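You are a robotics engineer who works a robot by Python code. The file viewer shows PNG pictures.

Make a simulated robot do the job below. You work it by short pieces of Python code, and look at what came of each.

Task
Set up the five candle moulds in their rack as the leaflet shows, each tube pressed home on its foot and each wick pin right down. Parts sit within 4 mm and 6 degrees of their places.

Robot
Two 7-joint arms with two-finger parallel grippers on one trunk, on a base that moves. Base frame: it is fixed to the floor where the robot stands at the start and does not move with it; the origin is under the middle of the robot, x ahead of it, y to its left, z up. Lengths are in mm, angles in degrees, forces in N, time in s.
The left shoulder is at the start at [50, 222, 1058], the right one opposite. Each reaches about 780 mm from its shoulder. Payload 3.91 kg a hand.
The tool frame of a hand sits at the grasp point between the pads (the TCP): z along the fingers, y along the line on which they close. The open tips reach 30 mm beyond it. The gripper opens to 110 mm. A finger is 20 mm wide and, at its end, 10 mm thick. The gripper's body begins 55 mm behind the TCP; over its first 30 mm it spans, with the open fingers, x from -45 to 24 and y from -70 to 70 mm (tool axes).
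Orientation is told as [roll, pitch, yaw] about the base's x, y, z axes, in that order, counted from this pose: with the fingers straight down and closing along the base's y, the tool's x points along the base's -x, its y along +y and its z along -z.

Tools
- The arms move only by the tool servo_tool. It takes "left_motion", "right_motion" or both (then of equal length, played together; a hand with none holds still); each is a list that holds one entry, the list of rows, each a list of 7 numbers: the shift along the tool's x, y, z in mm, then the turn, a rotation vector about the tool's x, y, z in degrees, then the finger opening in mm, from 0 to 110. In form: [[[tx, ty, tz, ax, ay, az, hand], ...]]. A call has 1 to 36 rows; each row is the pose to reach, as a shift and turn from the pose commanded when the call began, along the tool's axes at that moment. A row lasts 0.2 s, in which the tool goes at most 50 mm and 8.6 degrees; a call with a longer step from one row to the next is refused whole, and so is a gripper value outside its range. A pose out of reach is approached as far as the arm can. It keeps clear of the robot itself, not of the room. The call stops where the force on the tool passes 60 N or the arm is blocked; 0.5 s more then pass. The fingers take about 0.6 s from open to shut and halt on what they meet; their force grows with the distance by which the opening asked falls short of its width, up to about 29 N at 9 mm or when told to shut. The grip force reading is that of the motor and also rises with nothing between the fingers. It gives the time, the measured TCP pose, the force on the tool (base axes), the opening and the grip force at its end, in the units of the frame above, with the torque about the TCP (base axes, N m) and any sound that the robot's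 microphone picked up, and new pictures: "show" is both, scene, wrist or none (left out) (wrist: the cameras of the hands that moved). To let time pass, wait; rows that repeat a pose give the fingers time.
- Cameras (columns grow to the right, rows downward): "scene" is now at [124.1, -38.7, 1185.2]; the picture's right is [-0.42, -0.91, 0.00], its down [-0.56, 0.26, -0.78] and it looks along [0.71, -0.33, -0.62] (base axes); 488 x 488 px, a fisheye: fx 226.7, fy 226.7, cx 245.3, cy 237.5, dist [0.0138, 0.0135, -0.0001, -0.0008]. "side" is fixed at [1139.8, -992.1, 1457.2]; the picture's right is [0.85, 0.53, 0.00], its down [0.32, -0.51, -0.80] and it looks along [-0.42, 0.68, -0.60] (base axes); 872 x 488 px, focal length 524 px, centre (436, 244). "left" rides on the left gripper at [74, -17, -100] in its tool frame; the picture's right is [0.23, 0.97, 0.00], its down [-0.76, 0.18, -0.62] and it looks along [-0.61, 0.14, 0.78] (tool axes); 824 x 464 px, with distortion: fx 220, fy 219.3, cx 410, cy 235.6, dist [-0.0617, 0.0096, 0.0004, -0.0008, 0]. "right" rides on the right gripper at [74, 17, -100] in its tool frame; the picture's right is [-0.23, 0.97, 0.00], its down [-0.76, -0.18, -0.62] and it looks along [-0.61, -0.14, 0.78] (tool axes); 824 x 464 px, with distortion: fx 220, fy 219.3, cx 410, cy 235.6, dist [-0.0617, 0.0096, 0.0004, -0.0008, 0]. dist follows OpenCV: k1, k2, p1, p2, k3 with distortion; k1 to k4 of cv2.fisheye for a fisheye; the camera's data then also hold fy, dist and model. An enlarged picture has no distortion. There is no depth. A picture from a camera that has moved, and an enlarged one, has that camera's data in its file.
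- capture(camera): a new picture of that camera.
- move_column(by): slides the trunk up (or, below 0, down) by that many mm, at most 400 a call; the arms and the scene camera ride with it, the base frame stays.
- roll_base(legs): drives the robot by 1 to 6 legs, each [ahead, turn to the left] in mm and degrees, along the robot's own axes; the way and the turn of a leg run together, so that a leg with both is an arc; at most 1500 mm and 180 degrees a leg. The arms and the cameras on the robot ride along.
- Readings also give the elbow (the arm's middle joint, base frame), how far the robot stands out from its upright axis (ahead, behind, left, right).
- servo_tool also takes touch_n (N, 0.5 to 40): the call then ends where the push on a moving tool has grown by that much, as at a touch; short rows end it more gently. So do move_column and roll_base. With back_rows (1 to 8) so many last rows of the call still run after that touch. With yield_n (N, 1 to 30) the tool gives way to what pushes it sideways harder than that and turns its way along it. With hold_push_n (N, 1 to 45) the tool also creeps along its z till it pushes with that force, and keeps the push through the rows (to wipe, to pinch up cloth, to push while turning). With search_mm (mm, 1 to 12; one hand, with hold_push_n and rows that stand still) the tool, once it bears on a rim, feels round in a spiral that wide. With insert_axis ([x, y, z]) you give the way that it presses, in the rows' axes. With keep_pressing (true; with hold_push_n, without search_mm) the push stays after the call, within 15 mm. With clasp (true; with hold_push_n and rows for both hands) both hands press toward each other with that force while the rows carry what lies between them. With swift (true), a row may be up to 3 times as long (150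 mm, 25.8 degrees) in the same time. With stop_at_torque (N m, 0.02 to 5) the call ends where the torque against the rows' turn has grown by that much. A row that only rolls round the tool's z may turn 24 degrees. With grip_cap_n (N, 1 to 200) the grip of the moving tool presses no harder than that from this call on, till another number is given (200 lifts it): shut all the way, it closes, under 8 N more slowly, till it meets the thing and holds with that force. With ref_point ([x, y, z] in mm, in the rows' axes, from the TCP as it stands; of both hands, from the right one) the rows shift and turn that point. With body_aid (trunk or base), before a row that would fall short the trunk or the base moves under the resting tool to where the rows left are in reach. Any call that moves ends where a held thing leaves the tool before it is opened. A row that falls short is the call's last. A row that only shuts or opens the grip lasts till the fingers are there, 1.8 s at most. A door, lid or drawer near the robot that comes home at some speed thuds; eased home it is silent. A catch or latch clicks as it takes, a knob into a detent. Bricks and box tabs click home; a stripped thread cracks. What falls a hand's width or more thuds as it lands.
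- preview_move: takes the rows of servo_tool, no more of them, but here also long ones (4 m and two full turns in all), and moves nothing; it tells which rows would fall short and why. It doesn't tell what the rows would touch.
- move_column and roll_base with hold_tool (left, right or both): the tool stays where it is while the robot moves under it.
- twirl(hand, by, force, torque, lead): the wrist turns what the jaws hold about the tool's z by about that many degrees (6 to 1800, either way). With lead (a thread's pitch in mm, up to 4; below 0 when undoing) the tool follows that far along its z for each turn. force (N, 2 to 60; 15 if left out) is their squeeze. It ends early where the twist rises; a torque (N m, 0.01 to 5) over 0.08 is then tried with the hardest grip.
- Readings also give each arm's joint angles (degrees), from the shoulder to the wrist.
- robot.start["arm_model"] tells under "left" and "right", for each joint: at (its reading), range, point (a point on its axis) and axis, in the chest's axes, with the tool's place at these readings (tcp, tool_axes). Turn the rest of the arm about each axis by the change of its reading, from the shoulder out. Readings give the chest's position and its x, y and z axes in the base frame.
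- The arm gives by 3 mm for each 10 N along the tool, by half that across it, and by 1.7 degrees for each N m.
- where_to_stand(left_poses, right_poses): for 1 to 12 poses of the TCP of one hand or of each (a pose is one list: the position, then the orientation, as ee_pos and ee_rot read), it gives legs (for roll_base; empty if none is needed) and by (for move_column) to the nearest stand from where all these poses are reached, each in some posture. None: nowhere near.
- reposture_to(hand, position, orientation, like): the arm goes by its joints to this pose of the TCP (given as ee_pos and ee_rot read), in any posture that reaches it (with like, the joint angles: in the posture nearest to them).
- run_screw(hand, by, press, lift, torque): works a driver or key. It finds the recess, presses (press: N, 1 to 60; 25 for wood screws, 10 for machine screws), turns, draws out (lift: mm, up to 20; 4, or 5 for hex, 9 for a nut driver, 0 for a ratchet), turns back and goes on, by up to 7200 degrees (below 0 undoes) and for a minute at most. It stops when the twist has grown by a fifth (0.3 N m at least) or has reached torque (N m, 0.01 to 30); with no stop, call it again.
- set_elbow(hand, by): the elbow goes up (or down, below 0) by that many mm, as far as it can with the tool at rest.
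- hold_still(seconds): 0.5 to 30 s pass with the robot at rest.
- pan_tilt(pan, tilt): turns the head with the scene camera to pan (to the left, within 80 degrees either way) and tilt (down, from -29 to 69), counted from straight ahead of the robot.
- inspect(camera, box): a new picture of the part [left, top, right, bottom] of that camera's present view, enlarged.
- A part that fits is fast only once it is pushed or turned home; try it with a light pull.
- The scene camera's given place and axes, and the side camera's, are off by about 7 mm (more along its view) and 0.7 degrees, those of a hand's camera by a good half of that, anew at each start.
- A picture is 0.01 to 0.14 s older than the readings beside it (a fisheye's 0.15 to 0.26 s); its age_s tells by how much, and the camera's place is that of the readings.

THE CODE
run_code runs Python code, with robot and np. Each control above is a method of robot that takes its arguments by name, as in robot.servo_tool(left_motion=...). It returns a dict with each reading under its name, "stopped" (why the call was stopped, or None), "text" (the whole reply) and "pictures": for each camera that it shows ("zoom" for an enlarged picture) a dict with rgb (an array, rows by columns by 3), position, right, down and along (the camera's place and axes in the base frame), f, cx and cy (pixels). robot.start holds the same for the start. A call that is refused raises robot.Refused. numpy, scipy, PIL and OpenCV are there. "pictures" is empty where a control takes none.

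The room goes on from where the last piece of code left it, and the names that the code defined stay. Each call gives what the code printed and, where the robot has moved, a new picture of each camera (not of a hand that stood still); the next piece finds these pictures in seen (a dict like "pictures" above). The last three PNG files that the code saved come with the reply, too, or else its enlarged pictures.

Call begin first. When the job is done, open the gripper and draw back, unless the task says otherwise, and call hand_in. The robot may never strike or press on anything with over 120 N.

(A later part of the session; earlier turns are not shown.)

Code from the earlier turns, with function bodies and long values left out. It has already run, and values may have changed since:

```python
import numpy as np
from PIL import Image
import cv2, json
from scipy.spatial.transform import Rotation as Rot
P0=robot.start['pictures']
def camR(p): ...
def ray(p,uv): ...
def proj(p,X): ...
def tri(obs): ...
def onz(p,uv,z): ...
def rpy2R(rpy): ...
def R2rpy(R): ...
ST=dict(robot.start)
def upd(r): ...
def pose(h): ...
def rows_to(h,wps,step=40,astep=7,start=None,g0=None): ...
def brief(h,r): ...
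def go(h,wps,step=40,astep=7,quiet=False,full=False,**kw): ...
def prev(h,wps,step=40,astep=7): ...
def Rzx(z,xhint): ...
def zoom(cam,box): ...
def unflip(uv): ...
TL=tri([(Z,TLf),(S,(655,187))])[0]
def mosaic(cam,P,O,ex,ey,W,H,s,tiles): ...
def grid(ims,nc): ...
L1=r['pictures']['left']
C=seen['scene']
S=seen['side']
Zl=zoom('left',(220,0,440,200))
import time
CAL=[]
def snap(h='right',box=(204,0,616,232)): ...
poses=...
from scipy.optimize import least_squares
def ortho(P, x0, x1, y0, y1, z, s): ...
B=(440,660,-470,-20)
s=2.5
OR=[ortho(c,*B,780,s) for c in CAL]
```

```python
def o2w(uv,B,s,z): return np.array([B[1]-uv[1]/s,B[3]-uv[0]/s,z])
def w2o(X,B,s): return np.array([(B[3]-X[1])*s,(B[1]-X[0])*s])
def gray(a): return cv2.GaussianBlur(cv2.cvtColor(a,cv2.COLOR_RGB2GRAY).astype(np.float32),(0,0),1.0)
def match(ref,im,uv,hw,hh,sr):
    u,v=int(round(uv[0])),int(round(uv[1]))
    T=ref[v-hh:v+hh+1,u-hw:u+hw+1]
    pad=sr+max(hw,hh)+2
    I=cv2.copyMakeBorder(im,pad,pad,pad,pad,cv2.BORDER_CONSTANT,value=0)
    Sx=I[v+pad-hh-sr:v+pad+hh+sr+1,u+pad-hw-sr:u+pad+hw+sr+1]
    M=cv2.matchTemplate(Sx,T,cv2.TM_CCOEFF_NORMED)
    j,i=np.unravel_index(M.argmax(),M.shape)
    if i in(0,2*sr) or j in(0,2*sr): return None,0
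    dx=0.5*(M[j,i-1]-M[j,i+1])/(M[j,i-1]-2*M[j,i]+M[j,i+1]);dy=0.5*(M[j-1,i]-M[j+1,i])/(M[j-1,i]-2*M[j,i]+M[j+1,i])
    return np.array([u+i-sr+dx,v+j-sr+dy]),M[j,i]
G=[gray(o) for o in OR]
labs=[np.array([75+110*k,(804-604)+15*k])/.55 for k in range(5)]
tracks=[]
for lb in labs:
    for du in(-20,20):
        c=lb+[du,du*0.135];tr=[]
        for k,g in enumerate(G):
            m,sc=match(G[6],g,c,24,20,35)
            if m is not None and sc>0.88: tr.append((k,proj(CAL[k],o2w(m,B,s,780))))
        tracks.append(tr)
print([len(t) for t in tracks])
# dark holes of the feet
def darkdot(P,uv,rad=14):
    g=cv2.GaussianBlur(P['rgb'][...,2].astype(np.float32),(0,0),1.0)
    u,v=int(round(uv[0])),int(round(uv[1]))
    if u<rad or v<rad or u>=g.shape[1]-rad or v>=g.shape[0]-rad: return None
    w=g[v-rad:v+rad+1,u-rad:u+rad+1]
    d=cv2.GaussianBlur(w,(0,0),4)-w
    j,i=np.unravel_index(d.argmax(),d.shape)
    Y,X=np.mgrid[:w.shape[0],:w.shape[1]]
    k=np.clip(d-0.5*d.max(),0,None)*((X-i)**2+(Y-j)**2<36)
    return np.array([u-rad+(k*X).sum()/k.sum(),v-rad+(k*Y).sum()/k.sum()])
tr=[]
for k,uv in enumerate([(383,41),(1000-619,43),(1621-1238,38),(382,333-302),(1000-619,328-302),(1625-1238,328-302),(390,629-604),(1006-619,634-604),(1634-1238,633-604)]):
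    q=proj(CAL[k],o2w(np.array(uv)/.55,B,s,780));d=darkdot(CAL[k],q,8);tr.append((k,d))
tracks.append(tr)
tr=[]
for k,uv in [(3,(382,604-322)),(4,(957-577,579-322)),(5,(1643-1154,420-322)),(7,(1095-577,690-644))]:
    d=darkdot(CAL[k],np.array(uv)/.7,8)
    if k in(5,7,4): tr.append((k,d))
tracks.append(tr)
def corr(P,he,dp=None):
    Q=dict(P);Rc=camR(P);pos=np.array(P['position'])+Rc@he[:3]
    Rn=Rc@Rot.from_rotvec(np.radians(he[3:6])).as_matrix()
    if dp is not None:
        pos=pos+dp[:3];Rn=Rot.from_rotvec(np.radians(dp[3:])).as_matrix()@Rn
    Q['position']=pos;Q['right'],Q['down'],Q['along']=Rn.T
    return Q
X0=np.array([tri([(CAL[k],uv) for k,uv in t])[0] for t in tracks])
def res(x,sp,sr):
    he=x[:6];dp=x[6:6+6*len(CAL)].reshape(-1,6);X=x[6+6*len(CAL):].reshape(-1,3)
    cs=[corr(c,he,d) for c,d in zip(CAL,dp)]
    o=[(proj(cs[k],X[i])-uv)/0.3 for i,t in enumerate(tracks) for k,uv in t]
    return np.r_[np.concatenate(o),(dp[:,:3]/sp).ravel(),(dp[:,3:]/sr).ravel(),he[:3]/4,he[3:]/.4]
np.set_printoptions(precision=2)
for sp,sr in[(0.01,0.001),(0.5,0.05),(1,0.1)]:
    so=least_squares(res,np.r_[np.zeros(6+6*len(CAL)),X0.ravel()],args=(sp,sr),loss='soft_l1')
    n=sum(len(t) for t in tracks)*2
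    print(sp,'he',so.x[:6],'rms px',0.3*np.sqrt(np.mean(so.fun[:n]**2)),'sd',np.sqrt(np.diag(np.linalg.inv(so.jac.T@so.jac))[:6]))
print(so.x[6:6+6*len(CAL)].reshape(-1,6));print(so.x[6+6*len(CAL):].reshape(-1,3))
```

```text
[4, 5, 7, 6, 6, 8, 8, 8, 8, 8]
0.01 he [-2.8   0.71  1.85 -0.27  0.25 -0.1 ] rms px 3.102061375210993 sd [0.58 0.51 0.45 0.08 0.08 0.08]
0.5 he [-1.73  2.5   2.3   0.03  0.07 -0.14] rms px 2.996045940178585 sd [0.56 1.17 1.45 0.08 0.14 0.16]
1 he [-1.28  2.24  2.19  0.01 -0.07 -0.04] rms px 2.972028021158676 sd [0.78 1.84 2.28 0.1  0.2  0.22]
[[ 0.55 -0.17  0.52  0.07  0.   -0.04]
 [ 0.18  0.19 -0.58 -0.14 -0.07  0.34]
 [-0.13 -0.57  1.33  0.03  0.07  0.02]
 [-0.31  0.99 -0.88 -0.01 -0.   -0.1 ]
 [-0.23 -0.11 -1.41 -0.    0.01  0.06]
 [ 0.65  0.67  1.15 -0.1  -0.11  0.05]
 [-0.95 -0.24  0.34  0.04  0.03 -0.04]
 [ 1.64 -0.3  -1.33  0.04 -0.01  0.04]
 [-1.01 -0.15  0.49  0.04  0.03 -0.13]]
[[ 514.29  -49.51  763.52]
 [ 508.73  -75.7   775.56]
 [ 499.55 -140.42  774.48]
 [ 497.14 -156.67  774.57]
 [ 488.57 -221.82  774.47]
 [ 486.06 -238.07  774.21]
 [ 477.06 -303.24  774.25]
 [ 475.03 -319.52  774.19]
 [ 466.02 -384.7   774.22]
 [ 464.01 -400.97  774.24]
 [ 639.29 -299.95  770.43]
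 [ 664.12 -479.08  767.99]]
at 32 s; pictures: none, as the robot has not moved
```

```python
f=so.fun[:n].reshape(-1,2)*0.3;i=0;T2=[]
for t in tracks:
    e=np.linalg.norm(f[i:i+len(t)],axis=1);i+=len(t);print(e)
    if e.max()<3: T2.append(t)
tracks=T2
X0=np.array([tri([(CAL[k],uv) for k,uv in t])[0] for t in tracks])
for sp,sr in[(0.01,0.001),(0.3,0.05),(0.8,0.1)]:
    so=least_squares(res,np.r_[np.zeros(6+6*len(CAL)),X0.ravel()],args=(sp,sr))
    n=sum(len(t) for t in tracks)*2
    print(sp,'he',so.x[:6],'rms px',0.3*np.sqrt(np.mean(so.fun[:n]**2)),'sd',np.sqrt(np.diag(np.linalg.inv(so.jac.T@so.jac))[:6]))
    print(so.x[6+6*len(CAL):].reshape(-1,3)[[0,4,-3,-2]])
dp=so.x[6:6+6*len(CAL)].reshape(-1,6);print(dp)
for c,d in zip(CAL,dp): print(c['position']-(c['tcp']+c['R']@[74.3,17.1,-100.6]),d[:3])
```

```text
[ 0.67 16.31  7.88  4.61]
[ 0.61 18.33  0.69  0.2   0.22]
[ 0.16 16.12  0.09  0.07  0.21  0.14  0.21]
[0.03 0.01 0.08 0.09 0.12 0.06]
[0.05 0.06 0.02 0.05 0.04 0.04]
[ 0.16  6.26 20.58  0.03  0.05  0.08  0.05  0.08]
[0.09 0.49 0.33 0.08 0.06 0.04 0.23 0.09]
[0.04 0.3  0.27 0.05 0.06 0.04 0.25 0.01]
[0.1  0.13 0.02 0.17 0.05 0.11 0.06 0.05]
[0.1  0.04 0.05 0.12 0.05 0.17 0.05 0.04]
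[0.29 1.33 0.86 0.17 0.18 0.3  0.22 0.32 0.1 ]
[0.04 0.36 0.63]
0.01 he [-2.3  -0.54  2.26 -0.44  0.34 -0.47] rms px 0.8609453618824576 sd [0.35 0.34 0.23 0.06 0.05 0.05]
[[ 495.24 -157.52  773.64]
 [ 466.57 -385.54  773.83]
 [ 464.67 -401.79  773.78]
 [ 638.14 -299.5   771.47]]
0.3 he [-1.72  1.85  2.91  0.01  0.14 -0.29] rms px 0.1761282976078389 sd [0.52 0.75 0.85 0.08 0.11 0.12]
[[ 495.91 -156.76  773.05]
 [ 466.32 -385.22  773.74]
 [ 464.36 -401.49  773.71]
 [ 638.81 -299.56  770.34]]
0.8 he [-1.47  1.89  2.79  0.05 -0.02 -0.07] rms px 0.09870289826116393 sd [0.72 1.35 1.69 0.09 0.18 0.2 ]
[[ 496.72 -156.14  772.63]
 [ 465.95 -384.92  772.79]
 [ 463.9  -401.24  772.75]
 [ 639.41 -299.77  769.27]]
[[ 0.23  0.07  0.46  0.01 -0.02  0.02]
 [ 0.5   0.08  0.1   0.01 -0.05  0.01]
 [-0.4  -0.41  0.21 -0.03  0.04 -0.03]
 [-0.2   0.61 -0.45  0.05  0.02 -0.06]
 [-0.36  0.02 -1.09  0.01  0.01  0.04]
 [ 0.68  0.27  1.19 -0.06 -0.12  0.02]
 [-0.75 -0.01  0.23 -0.01  0.07  0.01]
 [ 1.06 -0.38 -1.2   0.08 -0.03  0.07]
 [-0.76 -0.24  0.54 -0.01  0.07 -0.03]]
[-1.57  0.85 -0.87] [0.23 0.07 0.46]
[ 0.19  0.39 -0.13] [0.5  0.08 0.1 ]
[ 0.25  0.08 -0.45] [-0.4  -0.41  0.21]
[-0.29 -0.81  1.17] [-0.2   0.61 -0.45]
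[ 1.35 -0.77  1.77] [-0.36  0.02 -1.09]
[-1.38 -0.83 -0.38] [0.68 0.27 1.19]
[ 0.05  1.05 -0.8 ] [-0.75 -0.01  0.23]
[-0.39  0.7   1.46] [ 1.06 -0.38 -1.2 ]
[ 1.75  0.27 -0.06] [-0.76 -0.24  0.54]
at 32 s; pictures: none, as the robot has not moved
```

```python
HE=so.x[:6].copy()
CC=[corr(c,HE,d) for c,d in zip(CAL,dp)]
B2=(340,560,-620,-20)
ims=[]
for k in(0,3,6,8):
    o=ortho(CC[k],*B2,749,1.5).copy()
    for x in range(360,560,20):
        v=int((B2[1]-x)*1.5);cv2.line(o,(0,v),(900,v),(255,255,0),1);cv2.putText(o,str(x),(2,v-2),0,.4,(255,255,255))
    for y in range(-600,-20,100):
        u=int((B2[3]-y)*1.5);cv2.line(o,(u,0),(u,330),(255,255,0),1);cv2.putText(o,str(y),(u+2,12),0,.4,(255,255,255))
    ims.append(o)
Image.fromarray(grid(ims,2)).save('edge.png')
zs=zoom('scene',(40,230,430,420));Image.fromarray(zs['rgb']).save('shelf.png')
```

```text
at 32 s; pictures: edge.png, shelf.png
```

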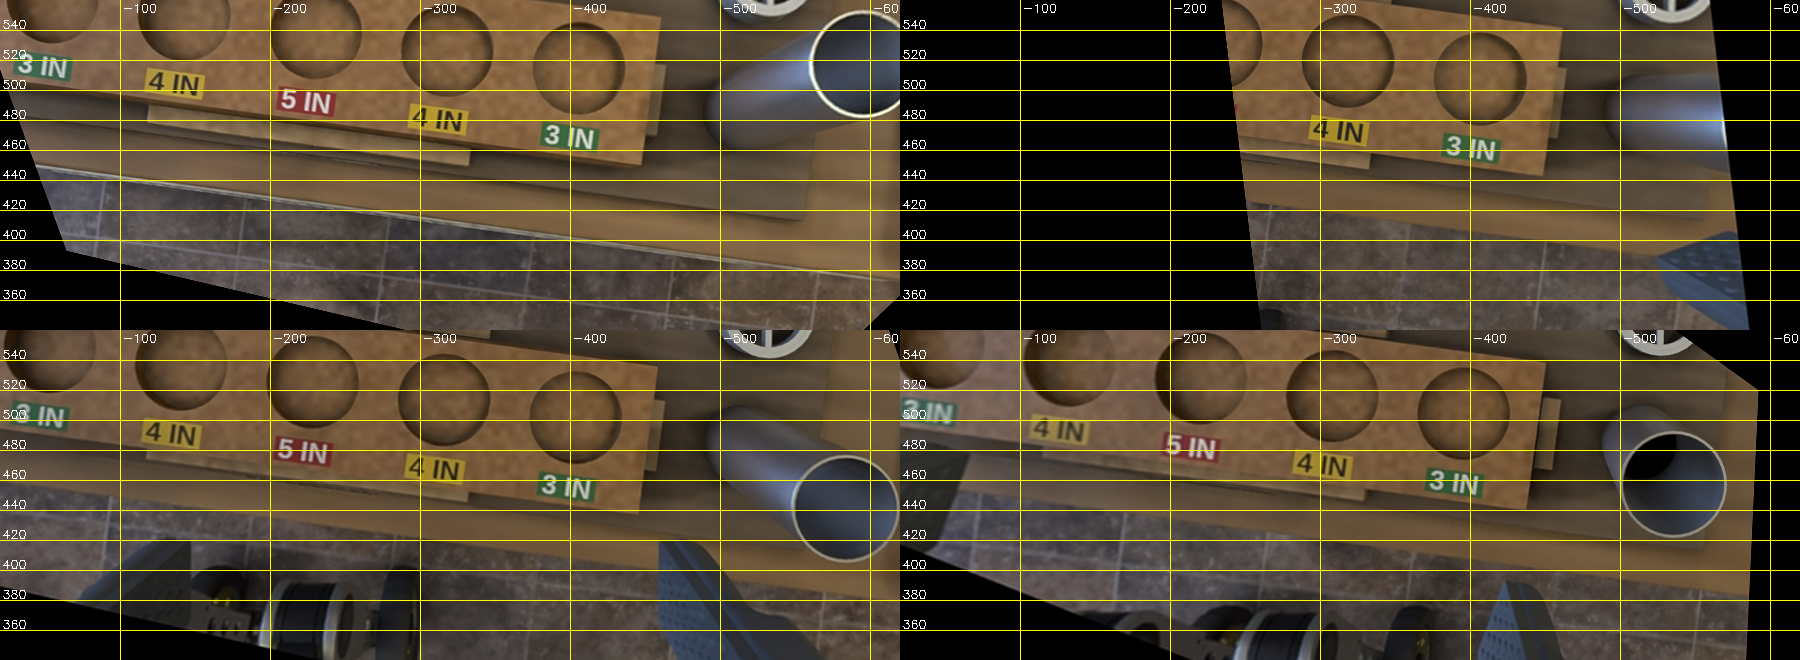

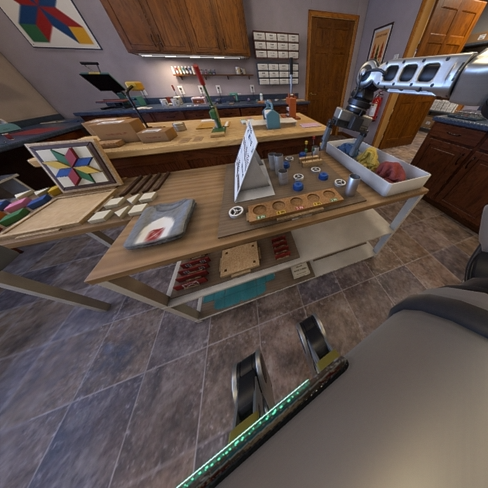

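```python
PTS=so.x[6+6*len(CAL):].reshape(-1,3)
ZR=772.8
REF=ortho(CC[6],*B,ZR,s); GREF=gray(REF)
SZ=zoom('side',(285,170,465,280))
oS=ortho(SZ,*B,ZR,s)
obs=[]
LAB=[]
for k in range(5):
    X=np.array([464.9,-393.1,ZR])+k*80*np.array([0.1323,0.9912,0]);LAB.append(X)
    uv=np.round(w2o(X,B,s));X=o2w(uv,B,s,ZR)
    m,sc=match(GREF,gray(oS),uv,48,22,60);print(k,sc,m-uv)
    if sc>0.7: obs.append((X,SZ,proj(SZ,o2w(m,B,s,ZR))))
SZ2=zoom('side',(330,240,475,335))
for X,uv in[(PTS[-2],(405,257.5)),(PTS[-1],(362.5,313))]:
    q=proj(SZ2,onz(S,uv,770));d=darkdot(SZ2,q,14);print(q,d);obs.append((X,SZ2,d))
def rs(he): return np.r_[np.concatenate([(proj(corr(P,he),X)-uv)/1.0 for X,P,uv in obs]),he[:3]/7,he[3:]/.7]
s2=least_squares(rs,np.zeros(6));HS=s2.x;print(HS,s2.fun)
ca,sa=np.cos(np.radians(-7.6)),np.sin(np.radians(-7.6))
RT=np.array([[ca,-sa,0],[sa,ca,0],[0,0,1]])
def T2W(p): return np.array(p,float)@RT.T
def W2T(p): return np.array(p,float)@RT
ZA=zoom('side',(230,170,620,488));ZAc=corr(ZA,HS)
Image.fromarray(cv2.resize(ZA['rgb'],None,fx=2,fy=2,interpolation=cv2.INTER_CUBIC)).save('a.png')
```

```text
0 0.95328826 [-10.57  11.37]
1 0.9718188 [-9.3  11.98]
2 0.9386228 [-8.29 12.51]
3 0.9256825 [-7.51 13.04]
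4 0.9406713 [-7.04 13.54]
[448.87  89.79] [449.32  90.79]
[230.54 374.89] [227.98 375.61]
[  3.26   8.08 -12.89   0.19   0.01   0.12] [ 0.19 -0.75  0.23 -0.43  0.1  -0.05 -0.11  0.37 -0.44  0.85  0.33 -1.88 -0.3   1.83  0.47  1.15 -1.84  0.27  0.02  0.17]
at 32 s; pictures: a.png
```

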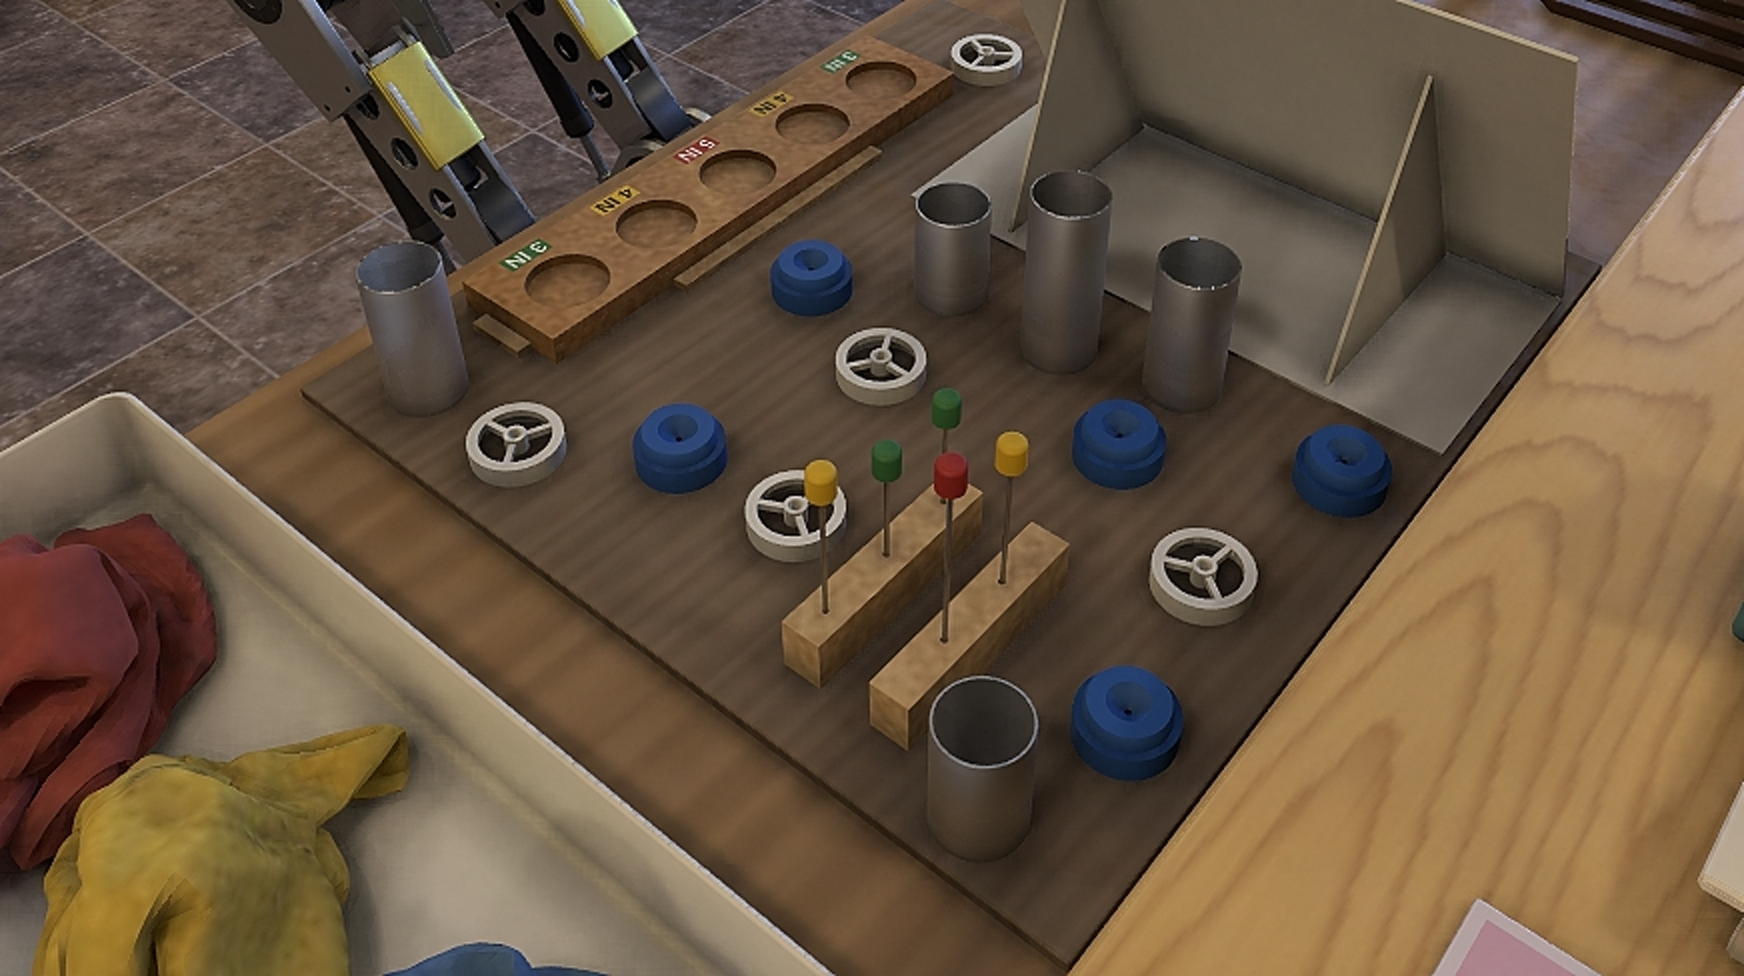

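```python
ZM=751
def sp_(uv,z): return W2T(onz(ZAc,(np.array(uv)-0.5)/2,z))
def height(uv,XY):
    v=ray(ZAc,(np.array(uv)-0.5)/2);o=ZAc['position'];W=T2W([XY[0],XY[1],0])
    t=((W[:2]-o[:2])@v[:2])/(v[:2]@v[:2]);return (o+t*v)[2]
PARTS={}
for n,uv,z in[('f1',(811,267),769.5),('f2',(679,437),769.5),('f3',(1119,433),769.5),('f4',(1345,458),769.5),('f5',(1128,711),769.5),
 ('w1',(987,50),769),('w2',(881,355),769),('w3',(515,433),769),('w4',(795,504),769),('w5',(1204,564),769),
 ('tA',(400,266),ZM+101.6),('tB',(953,203),ZM+76.2),('tC',(1071,193),ZM+127),('tD',(1199,263),ZM+101.6),('tE',(984,721),ZM+76.2)]:
    PARTS[n]=sp_(uv,z);print(n,PARTS[n])
b=sp_((820,688),ZM);print('block1 corner',b,height((820,649),b))
b=sp_((908,750),ZM);print('block2 corner',b,height((908,711),b));zb=height((908,711),b)
for uv in[(783,626),(820,649),(982,492),(871,683),(908,711),(1069,543),(1033,522)]: print('blk',sp_(uv,zb))
for n,uv,top in[('pY1',(825,611),(821,469)),('pG1',(886,555),(887,448)),('pG2',(942,503),(947,397)),('pR',(945,640),(951,462)),('pY2',(1002,581),(1012,440))]:
    p=sp_(uv,zb);p[2]=height(top,p);PARTS[n]=p;print(n,p)
print('leaflet base',sp_((913,193),754),sp_((1440,453),754),sp_((1560,296),754),'top',W2T([652,-142,1023]),W2T(TL))
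b=sp_((1328,382),754);print('strut',b,sp_((1013,231),754))
for z in(850,900,950):print('counter',z,sp_((1072,972),z),sp_((1740,90),z))
print('mat',sp_((302,392),ZM),sp_((1597,264),ZM),sp_((1070,962),ZM))
print('tub',sp_((125,394),850),sp_((835,972),850))
Sc=corr(S,HS);C=seen['scene']
print(tri([(Sc,(797,82)),(P0['scene'],(20,182))]))
for k in range(5): print(W2T(LAB[k]))
```

```text
f1 [ 672.12 -211.73  769.5 ]
f2 [ 720.98 -385.79  769.5 ]
f3 [ 926.04 -214.44  769.5 ]
f4 [1042.38 -147.09  769.5 ]
f5 [1040.13 -380.41  769.5 ]
w1 [590.85  97.91 769.  ]
w2 [ 767.66 -250.71  769.  ]
w3 [ 640.62 -446.1   769.  ]
w4 [ 812.35 -381.69  769.  ]
w5 [1019.56 -271.27  769.  ]
tA [ 550.5  -444.39  852.6 ]
tB [ 749.91 -153.97  827.2 ]
tC [ 842.03 -155.21  878.  ]
tD [ 924.82 -136.16  852.6 ]
tE [1010.95 -465.85  827.2 ]
block1 corner [ 899.57 -458.77  751.  ] 783.112000104612
block2 corner [ 959.77 -458.88  751.  ] 783.2449798284451
blk [ 875.46 -459.23  783.24]
blk [ 900.42 -458.09  783.24]
blk [ 898.59 -316.77  783.24]
blk [ 934.6  -457.64  783.24]
blk [ 959.79 -458.86  783.24]
blk [ 959.1  -317.09  783.24]
blk [ 934.6  -317.02  783.24]
pY1 [ 885.96 -437.87  889.36]
pG1 [ 886.18 -387.67  865.26]
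pG2 [ 886.11 -337.91  865.22]
pR [ 947.   -412.71  913.58]
pY2 [ 946.47 -362.23  889.22]
leaflet base [658.23 -83.04 754.  ] [1080.32  -90.82  754.  ] [1079.67  103.59  754.  ] top [ 665.05  -54.52 1023.  ] [1070.37  -40.47 1014.62]
strut [996.98 -76.01 754.  ] [744.13 -73.88 754.  ]
counter 850 [1116.48 -549.96  850.  ] [1117.39  279.18  850.  ]
counter 900 [1129.35 -573.98  900.  ] [1130.18  187.04  900.  ]
counter 950 [1142.22 -597.99  950.  ] [1142.98   94.9   950.  ]
mat [ 488.39 -497.91  751.  ] [1085.57  159.02  751.  ] [1087.62 -499.11  751.  ]
tub [ 523.62 -608.87  850.  ] [1044.97 -608.25  850.  ]
(array([1245.93,  645.77,  956.81]), [10.8, 10.8])
[ 512.81 -328.16  772.8 ]
[ 512.81 -248.16  772.8 ]
[ 512.81 -168.16  772.8 ]
[512.82 -88.16 772.8 ]
[512.82  -8.16 772.8 ]
at 32 s; pictures: none, as the robot has not moved
```

```python
for d in(560,570,578,584,590):
    p=np.array([50+d*np.cos(0.5),-222-d*np.sin(0.5),870])
    rows,g=rows_to('right',[(p,rpy2R([0,0,180]))])
    print(d,robot.preview_move(right_motion=[rows])['text'])
r=go('right',[([430,-300,1000],rpy2R([0,10,-180]))])
A1=corr(snap(box=(300,120,560,300)),HE)
r=go('right',[([330,-470,1000],rpy2R([0,5,-150]))])
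A2=corr(snap(box=(280,100,540,280)),HE)
Image.fromarray(grid([A1['rgb'],A2['rgb']],2)).save('a.png')
print(ST['stands out'],ST['robot x, y, heading'],ST['chest position'])
```

```text
560 every row is in reach
570 right hand would fall short: row 5 (row 5: joint 1, 2 at its end (1 is at the shoulder); short by 17.0 mm and 2.0 degrees; another posture of the arm reaches the last pose; with body_aid the robot looks for a place from which the rows are in reach)
578 right hand would fall short: row 5 (row 5: joint 1, 2 at its end (1 is at the shoulder); short by 27.0 mm and 3.0 degrees; another posture of the arm reaches the last pose; with body_aid the robot looks for a place from which the rows are in reach)
584 right hand would fall short: row 5 (row 5: joint 1, 2 at its end (1 is at the shoulder); short by 37.0 mm and 5.0 degrees; another posture of the arm reaches the last pose; with body_aid the robot looks for a place from which the rows are in reach)
590 right hand would fall short: row 4, 5 (row 4: joint 1, 2 at its end (1 is at the shoulder); short by 6.0 mm and 1.0 degrees; no clear posture reaches the last pose from here; it does with the base 100.0 mm ahead and 0.0 to the left; it does with the tool turned by [-11.0, -11.0, 0.0] degrees about the base axes; with body_aid the robot looks for a place from which the rows are in reach)
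right pos [ 431.2 -302.9  998.6] rot [   0.1   10.3 -179.9] F [ 0.4 -0.3 -0.8] w 109.7 gf 0.0 stop: None t 33.3
right pos [ 330.7 -468.2 1000.1] rot [   0.     5.1 -150.1] F [ 0.5 -0.1  0.4] w 109.7 gf 0.0 stop: None t 35.3
[418.0, 293.0, 545.0, 574.0] [0.4, 2.0, -0.3] [-0.6, -0.6, 1057.9]
at 36 s; pictures: scene, right, side, a.png
```

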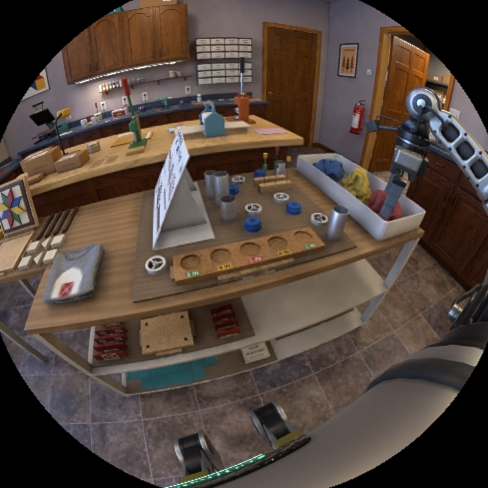

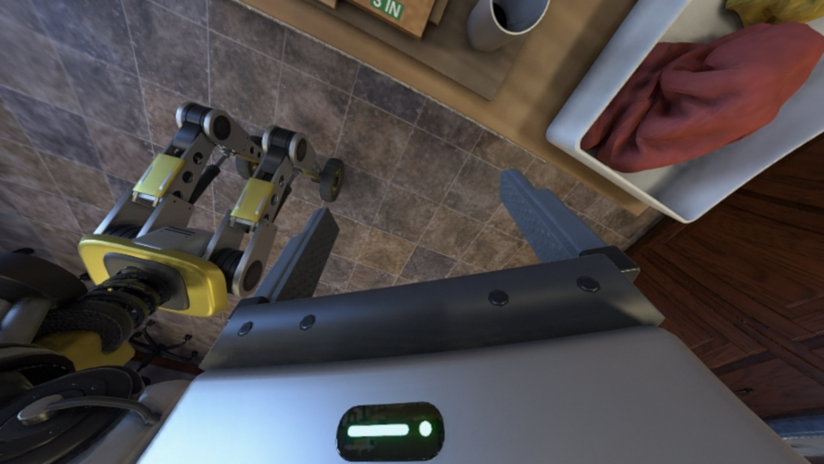

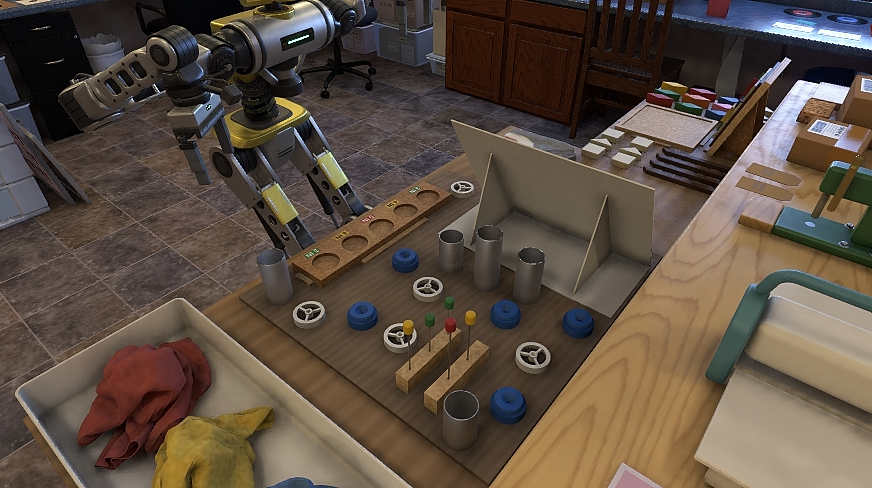

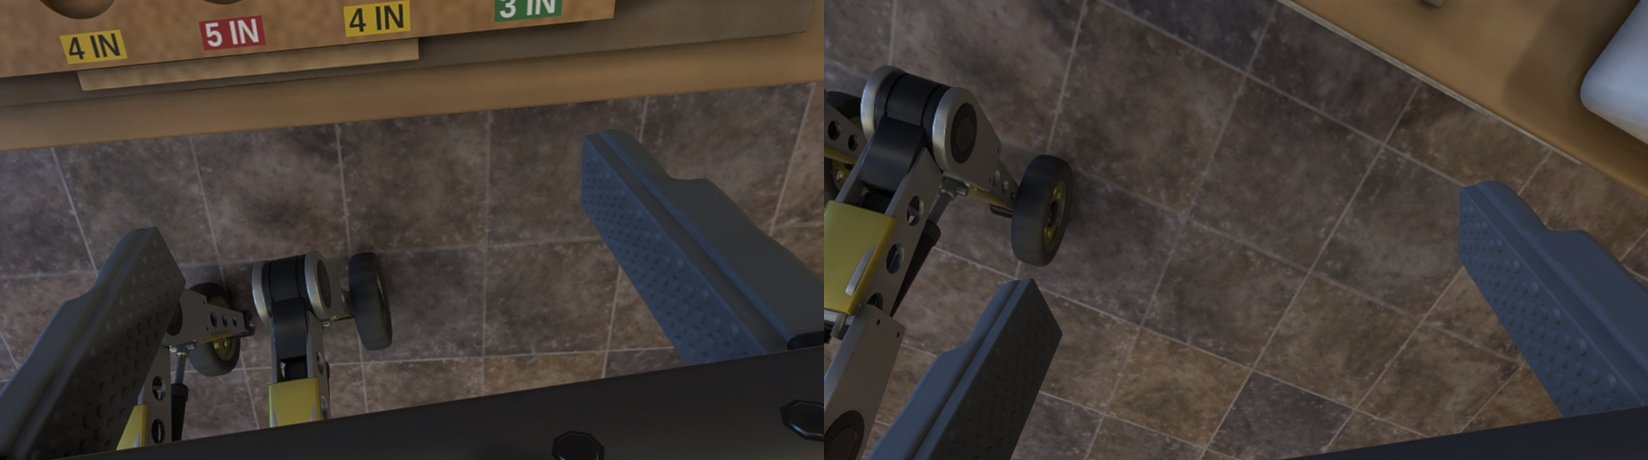

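```python
print('hub',tri([(A1,(385,298)),(A2,(231,212))]))
print('knee',tri([(A1,(322,283)),(A2,(139,132))]))
print('wheel front/back',onz(A2,(232,157),100),onz(A2,(212,265),100),onz(A1,(366,253),100),onz(A1,(378,349),100))
Rr=corr(seen['right'],HE)
print('hip',tri([(Rr,(253,275)),(Sc,(219,162))]))
print('pelvis corner',tri([(Rr,(222,268)),(Sc,(245,143))]))
AM=robot.start['arm_model']
def fk(h,q,full=False):
    m=AM[h];Rm=np.eye(3);t=np.zeros(3);pts=[];axs=[]
    for i in range(7):
        a=np.array(m['axis'][i]);a=a/np.linalg.norm(a);p=np.array(m['point'][i])
        pts.append(Rm@p+t);axs.append(Rm@a)
        Ri=Rot.from_rotvec(a*np.radians(q[i]-m['at'][i])).as_matrix()
        t=Rm@(p-Ri@p)+t;Rm=Rm@Ri
    tcp=Rm@np.array(m['tcp'])+t;Rt=Rm@np.array(m['tool_axes']).T
    return (tcp,Rt,np.array(pts),np.array(axs)) if full else (tcp,Rt)
def chest(): return np.array(ST['chest position']),np.array(ST['chest axes']).T
c,Rc=chest();t,Rt=fk('right',ST['right_joint angles']);print(c+Rc@t,ST['right_ee_pos'],R2rpy(Rc@Rt),ST['right_ee_rot'],ST['right_joint angles'])
print(fk('right',[0]*7,True))
```

```text
hub (array([ -31.72, -213.85,  156.  ]), [0.7, 0.7])
knee (array([ 150.65, -156.87,  412.89]), [0.3, 0.3])
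wheel front/back [  47.93 -189.8   100.  ] [-182.29 -174.15  100.  ] [  49.81 -190.88  100.  ] [-187.08 -166.64  100.  ]
hip (array([ -54.26, -200.75,  755.23]), [5.8, 5.8])
pelvis corner (array([  72.04, -209.33,  849.43]), [5.7, 5.7])
[ 329.67 -468.23  999.64] [330.7, -468.4, 1000.1] [   0.01    4.92 -150.19] [0.0, 5.0, -150.2] [-9.1, 87.2, 37.2, 104.5, -84.0, 113.1, -14.7]
(array([  49.94, -222.16, -775.55]), array([[-1.,  0.,  0.],
       [ 0.,  1.,  0.],
       [-0.,  0., -1.]]), array([[  50.  , -157.8 ,    0.  ],
       [  50.  , -222.2 ,    0.  ],
       [  49.96, -222.16,  -89.36],
       [  70.02, -222.2 , -297.63],
       [  50.09, -222.15, -389.77],
       [  50.04, -222.08, -585.55],
       [  49.97, -222.13, -640.55]]), array([[ 0., -1.,  0.],
       [-1.,  0., -0.],
       [ 0.,  0., -1.],
       [ 0., -1.,  0.],
       [-0., -0., -1.],
       [-0., -1.,  0.],
       [ 0.,  0., -1.]]))
at 36 s; pictures: none, as the robot has not moved
```

```python
r=go('right',[([330,-300,1080],rpy2R([0,0,-120]))])
print(ST['left_elbow'],ST['right_elbow'],ST['left_joint angles'],ST['right_joint angles'],ST['stands out'])
r=upd(robot.pan_tilt(pan=-78,tilt=35))
Cp=r['pictures']['scene']
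o=ortho(Cp,-900,900,-2000,0,0,0.4).copy()
for x in range(-800,900,200):
    v=int((900-x)*.4);cv2.line(o,(0,v),(800,v),(255,255,0),1);cv2.putText(o,str(x),(2,v-2),0,.4,(255,255,255))
for y in range(-1800,0,200):
    u=int((-y)*.4);cv2.line(o,(u,0),(u,720),(255,255,0),1);cv2.putText(o,str(y),(u+2,12),0,.4,(255,255,255))
Image.fromarray(o).save('floor.png')
```

```text
right pos [ 327.2 -299.6 1080. ] rot [   0.1   -0.2 -119.7] F [ 0.5 -0.8  0.3] w 109.7 gf 0.1 stop: None t 37.3
[118.4, 473.8, 1201.4] [110.5, -477.4, 1203.7] [158.6, 60.9, -123.6, 119.6, 129.6, -101.0, 53.1] [-17.8, 118.4, 47.3, 112.9, -54.3, 101.6, -17.7] [404.0, 293.0, 545.0, 550.0]
at 39 s; pictures: scene, right, side, floor.png
```

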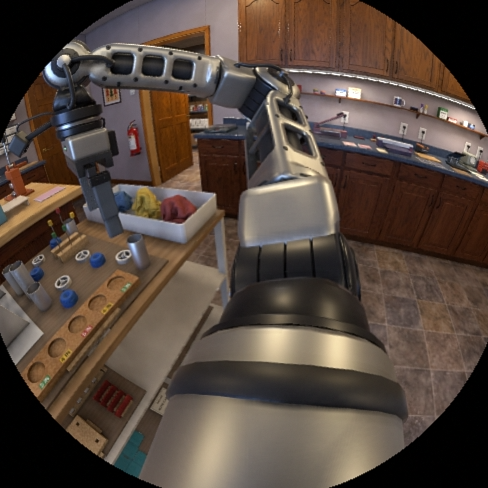

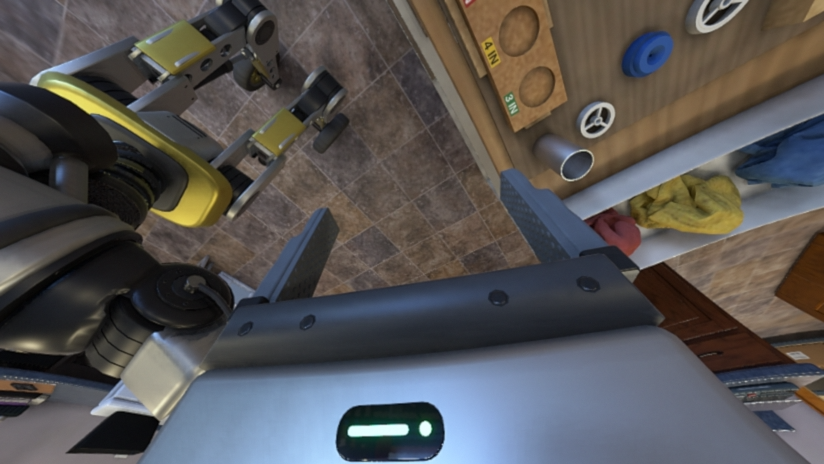

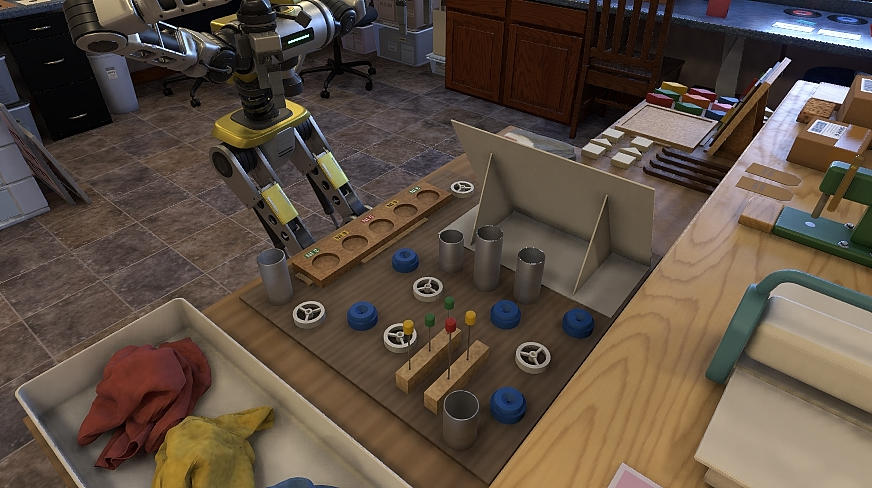

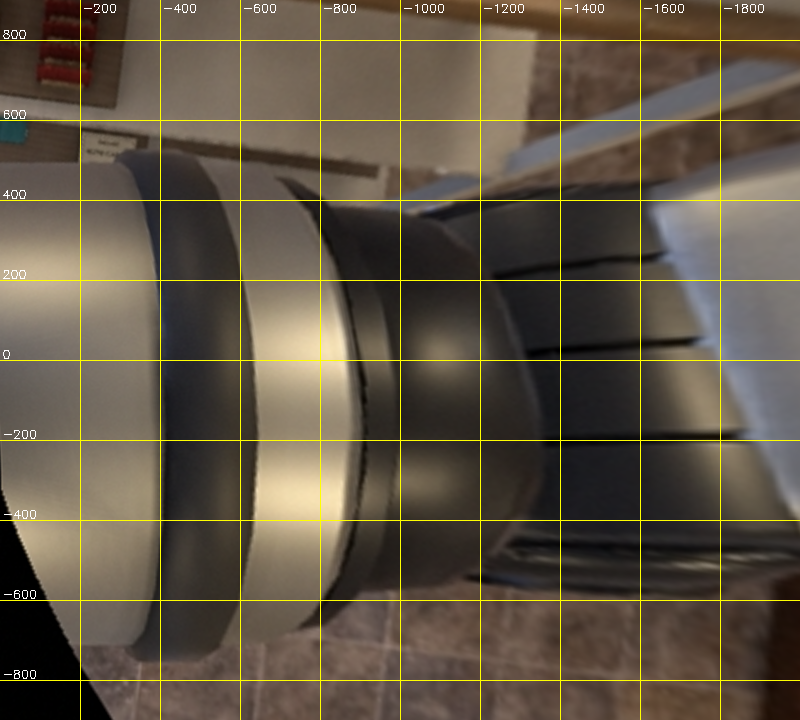

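```python
r=upd(robot.pan_tilt(pan=0,tilt=40))
def baseT():
    x,y,hd=ST['robot x, y, heading'];p=W2T([x,y,0]);return np.array([p[0],p[1],hd+7.6])
b=baseT();print(b)
tgt=np.array([130,-610]);d=tgt-b[:2];ang=np.degrees(np.arctan2(d[1],d[0]))
r=upd(robot.roll_base(legs=[[0,float(ang-b[2])],[float(np.linalg.norm(d)),0]]))
print(r['text']);print(baseT())
```

```text
[0.13 2.04 7.3 ]
clock: 48.0
left_ee_pos: [326.6, -906.1, 1080.8]
left_ee_rot: [0.2, -0.1, -86.2]
left_ft_force: [0.0, -0.2, -0.2]
left_wrist_torque: [0.01, 0.02, 0.01]
left_width: 110.1
left_finger_force: 0.0
left_joint angles: [158.4, 60.9, -123.5, 119.5, 129.5, -101.1, 52.6]
left_elbow: [524.8, -709.8, 1201.8]
right_ee_pos: [-230.8, -973.9, 1079.9]
right_ee_rot: [0.3, 0.1, 154.2]
right_ft_force: [0.0, 0.0, -0.3]
right_wrist_torque: [-0.02, -0.02, 0.01]
right_width: 109.7
right_finger_force: 0.2
right_joint angles: [-17.7, 118.2, 47.2, 112.9, -54.3, 101.5, -17.6]
right_elbow: [-425.3, -766.4, 1202.2]
trunk travel left (down, up): [-301.0, 182.0]
robot x, y, heading: [47.6, -624.2, -86.2]
stands out: [403.0, 293.0, 545.0, 550.0]
chest position: [44.2, -624.9, 1058.6]
chest axes: [[0.0705, -0.9975, 0.0006], [0.9975, 0.0705, 0.0], [0.0, 0.0006, 1.0]]
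head pan, tilt: [0.1, 40.1]
[ 129.74 -612.42  -78.6 ]
at 48 s; pictures: scene, right, left, side
```

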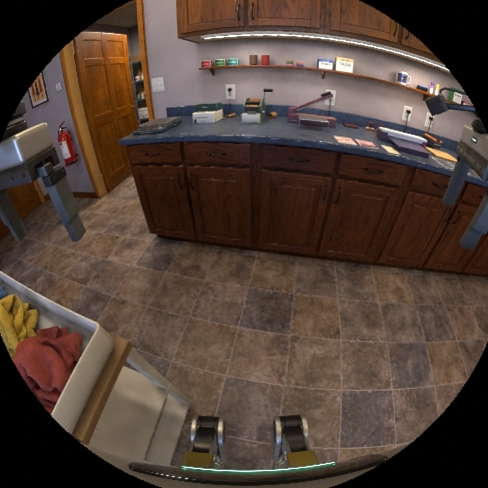

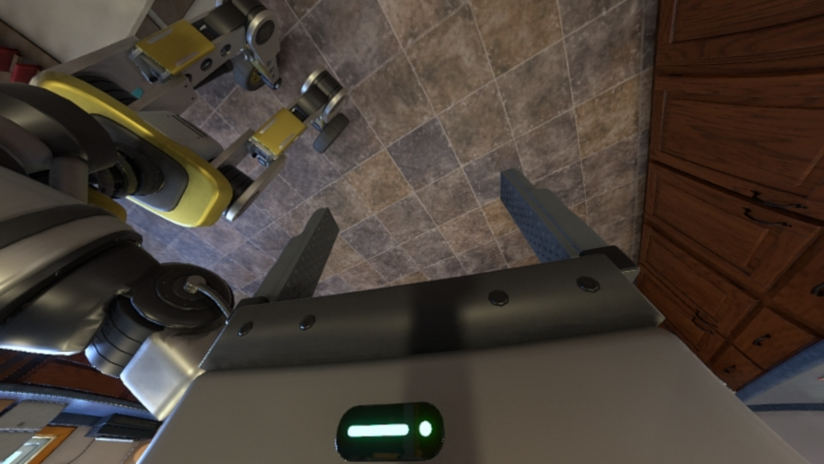

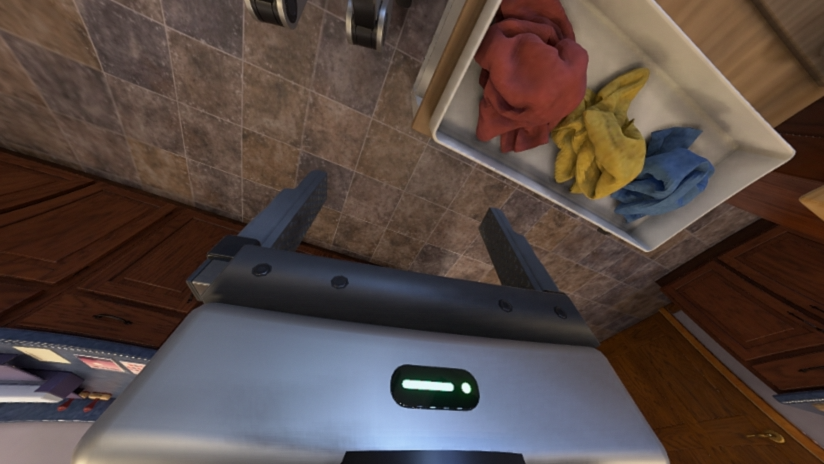

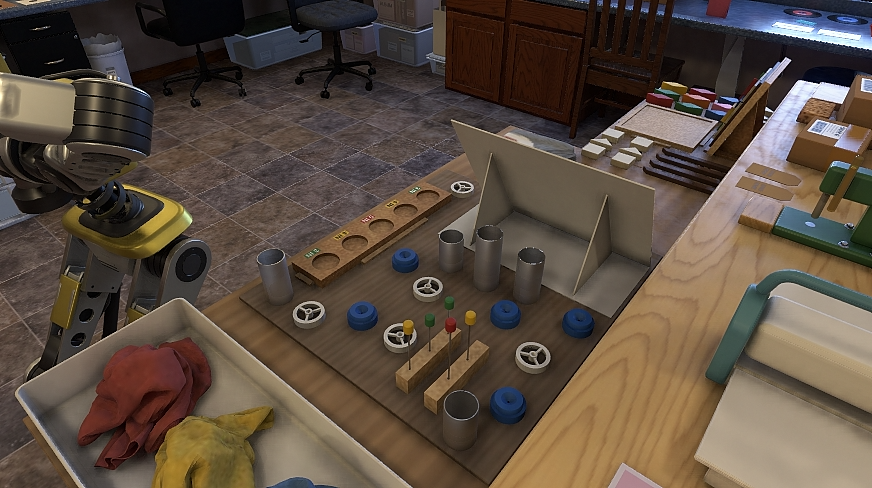

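```python
def baseT():
    c,Rc=chest();p=W2T(c);return np.array([p[0],p[1],np.degrees(np.arctan2(Rc[1,0],Rc[0,0]))+7.6])
def shoulderT():
    c,Rc=chest();return W2T(c+Rc@[50,-222.2,0])
b=baseT();print(b)
r=upd(robot.roll_base(legs=[[0,float(77.5-b[2])]]));print(baseT(),r['stopped'],r['clock'])
r=upd(robot.roll_base(legs=[[115,0]]));print(baseT(),r['stopped'],r['clock'],shoulderT())
r=upd(robot.pan_tilt(pan=-55,tilt=42))
print(W2T(ST['right_ee_pos']),ST['right_ee_rot'])
```

```text
[ 126.46 -613.56  -78.36]
[ 126.5  -613.86   81.42] None 54.8
[ 144.38 -499.9    81.32] None 56.3 [ 371.59 -484.02 1058.28]
[ 491.74 -223.22 1081.7 ] [0.1, 0.2, -46.2]
at 58 s; pictures: scene, right, left, side
```

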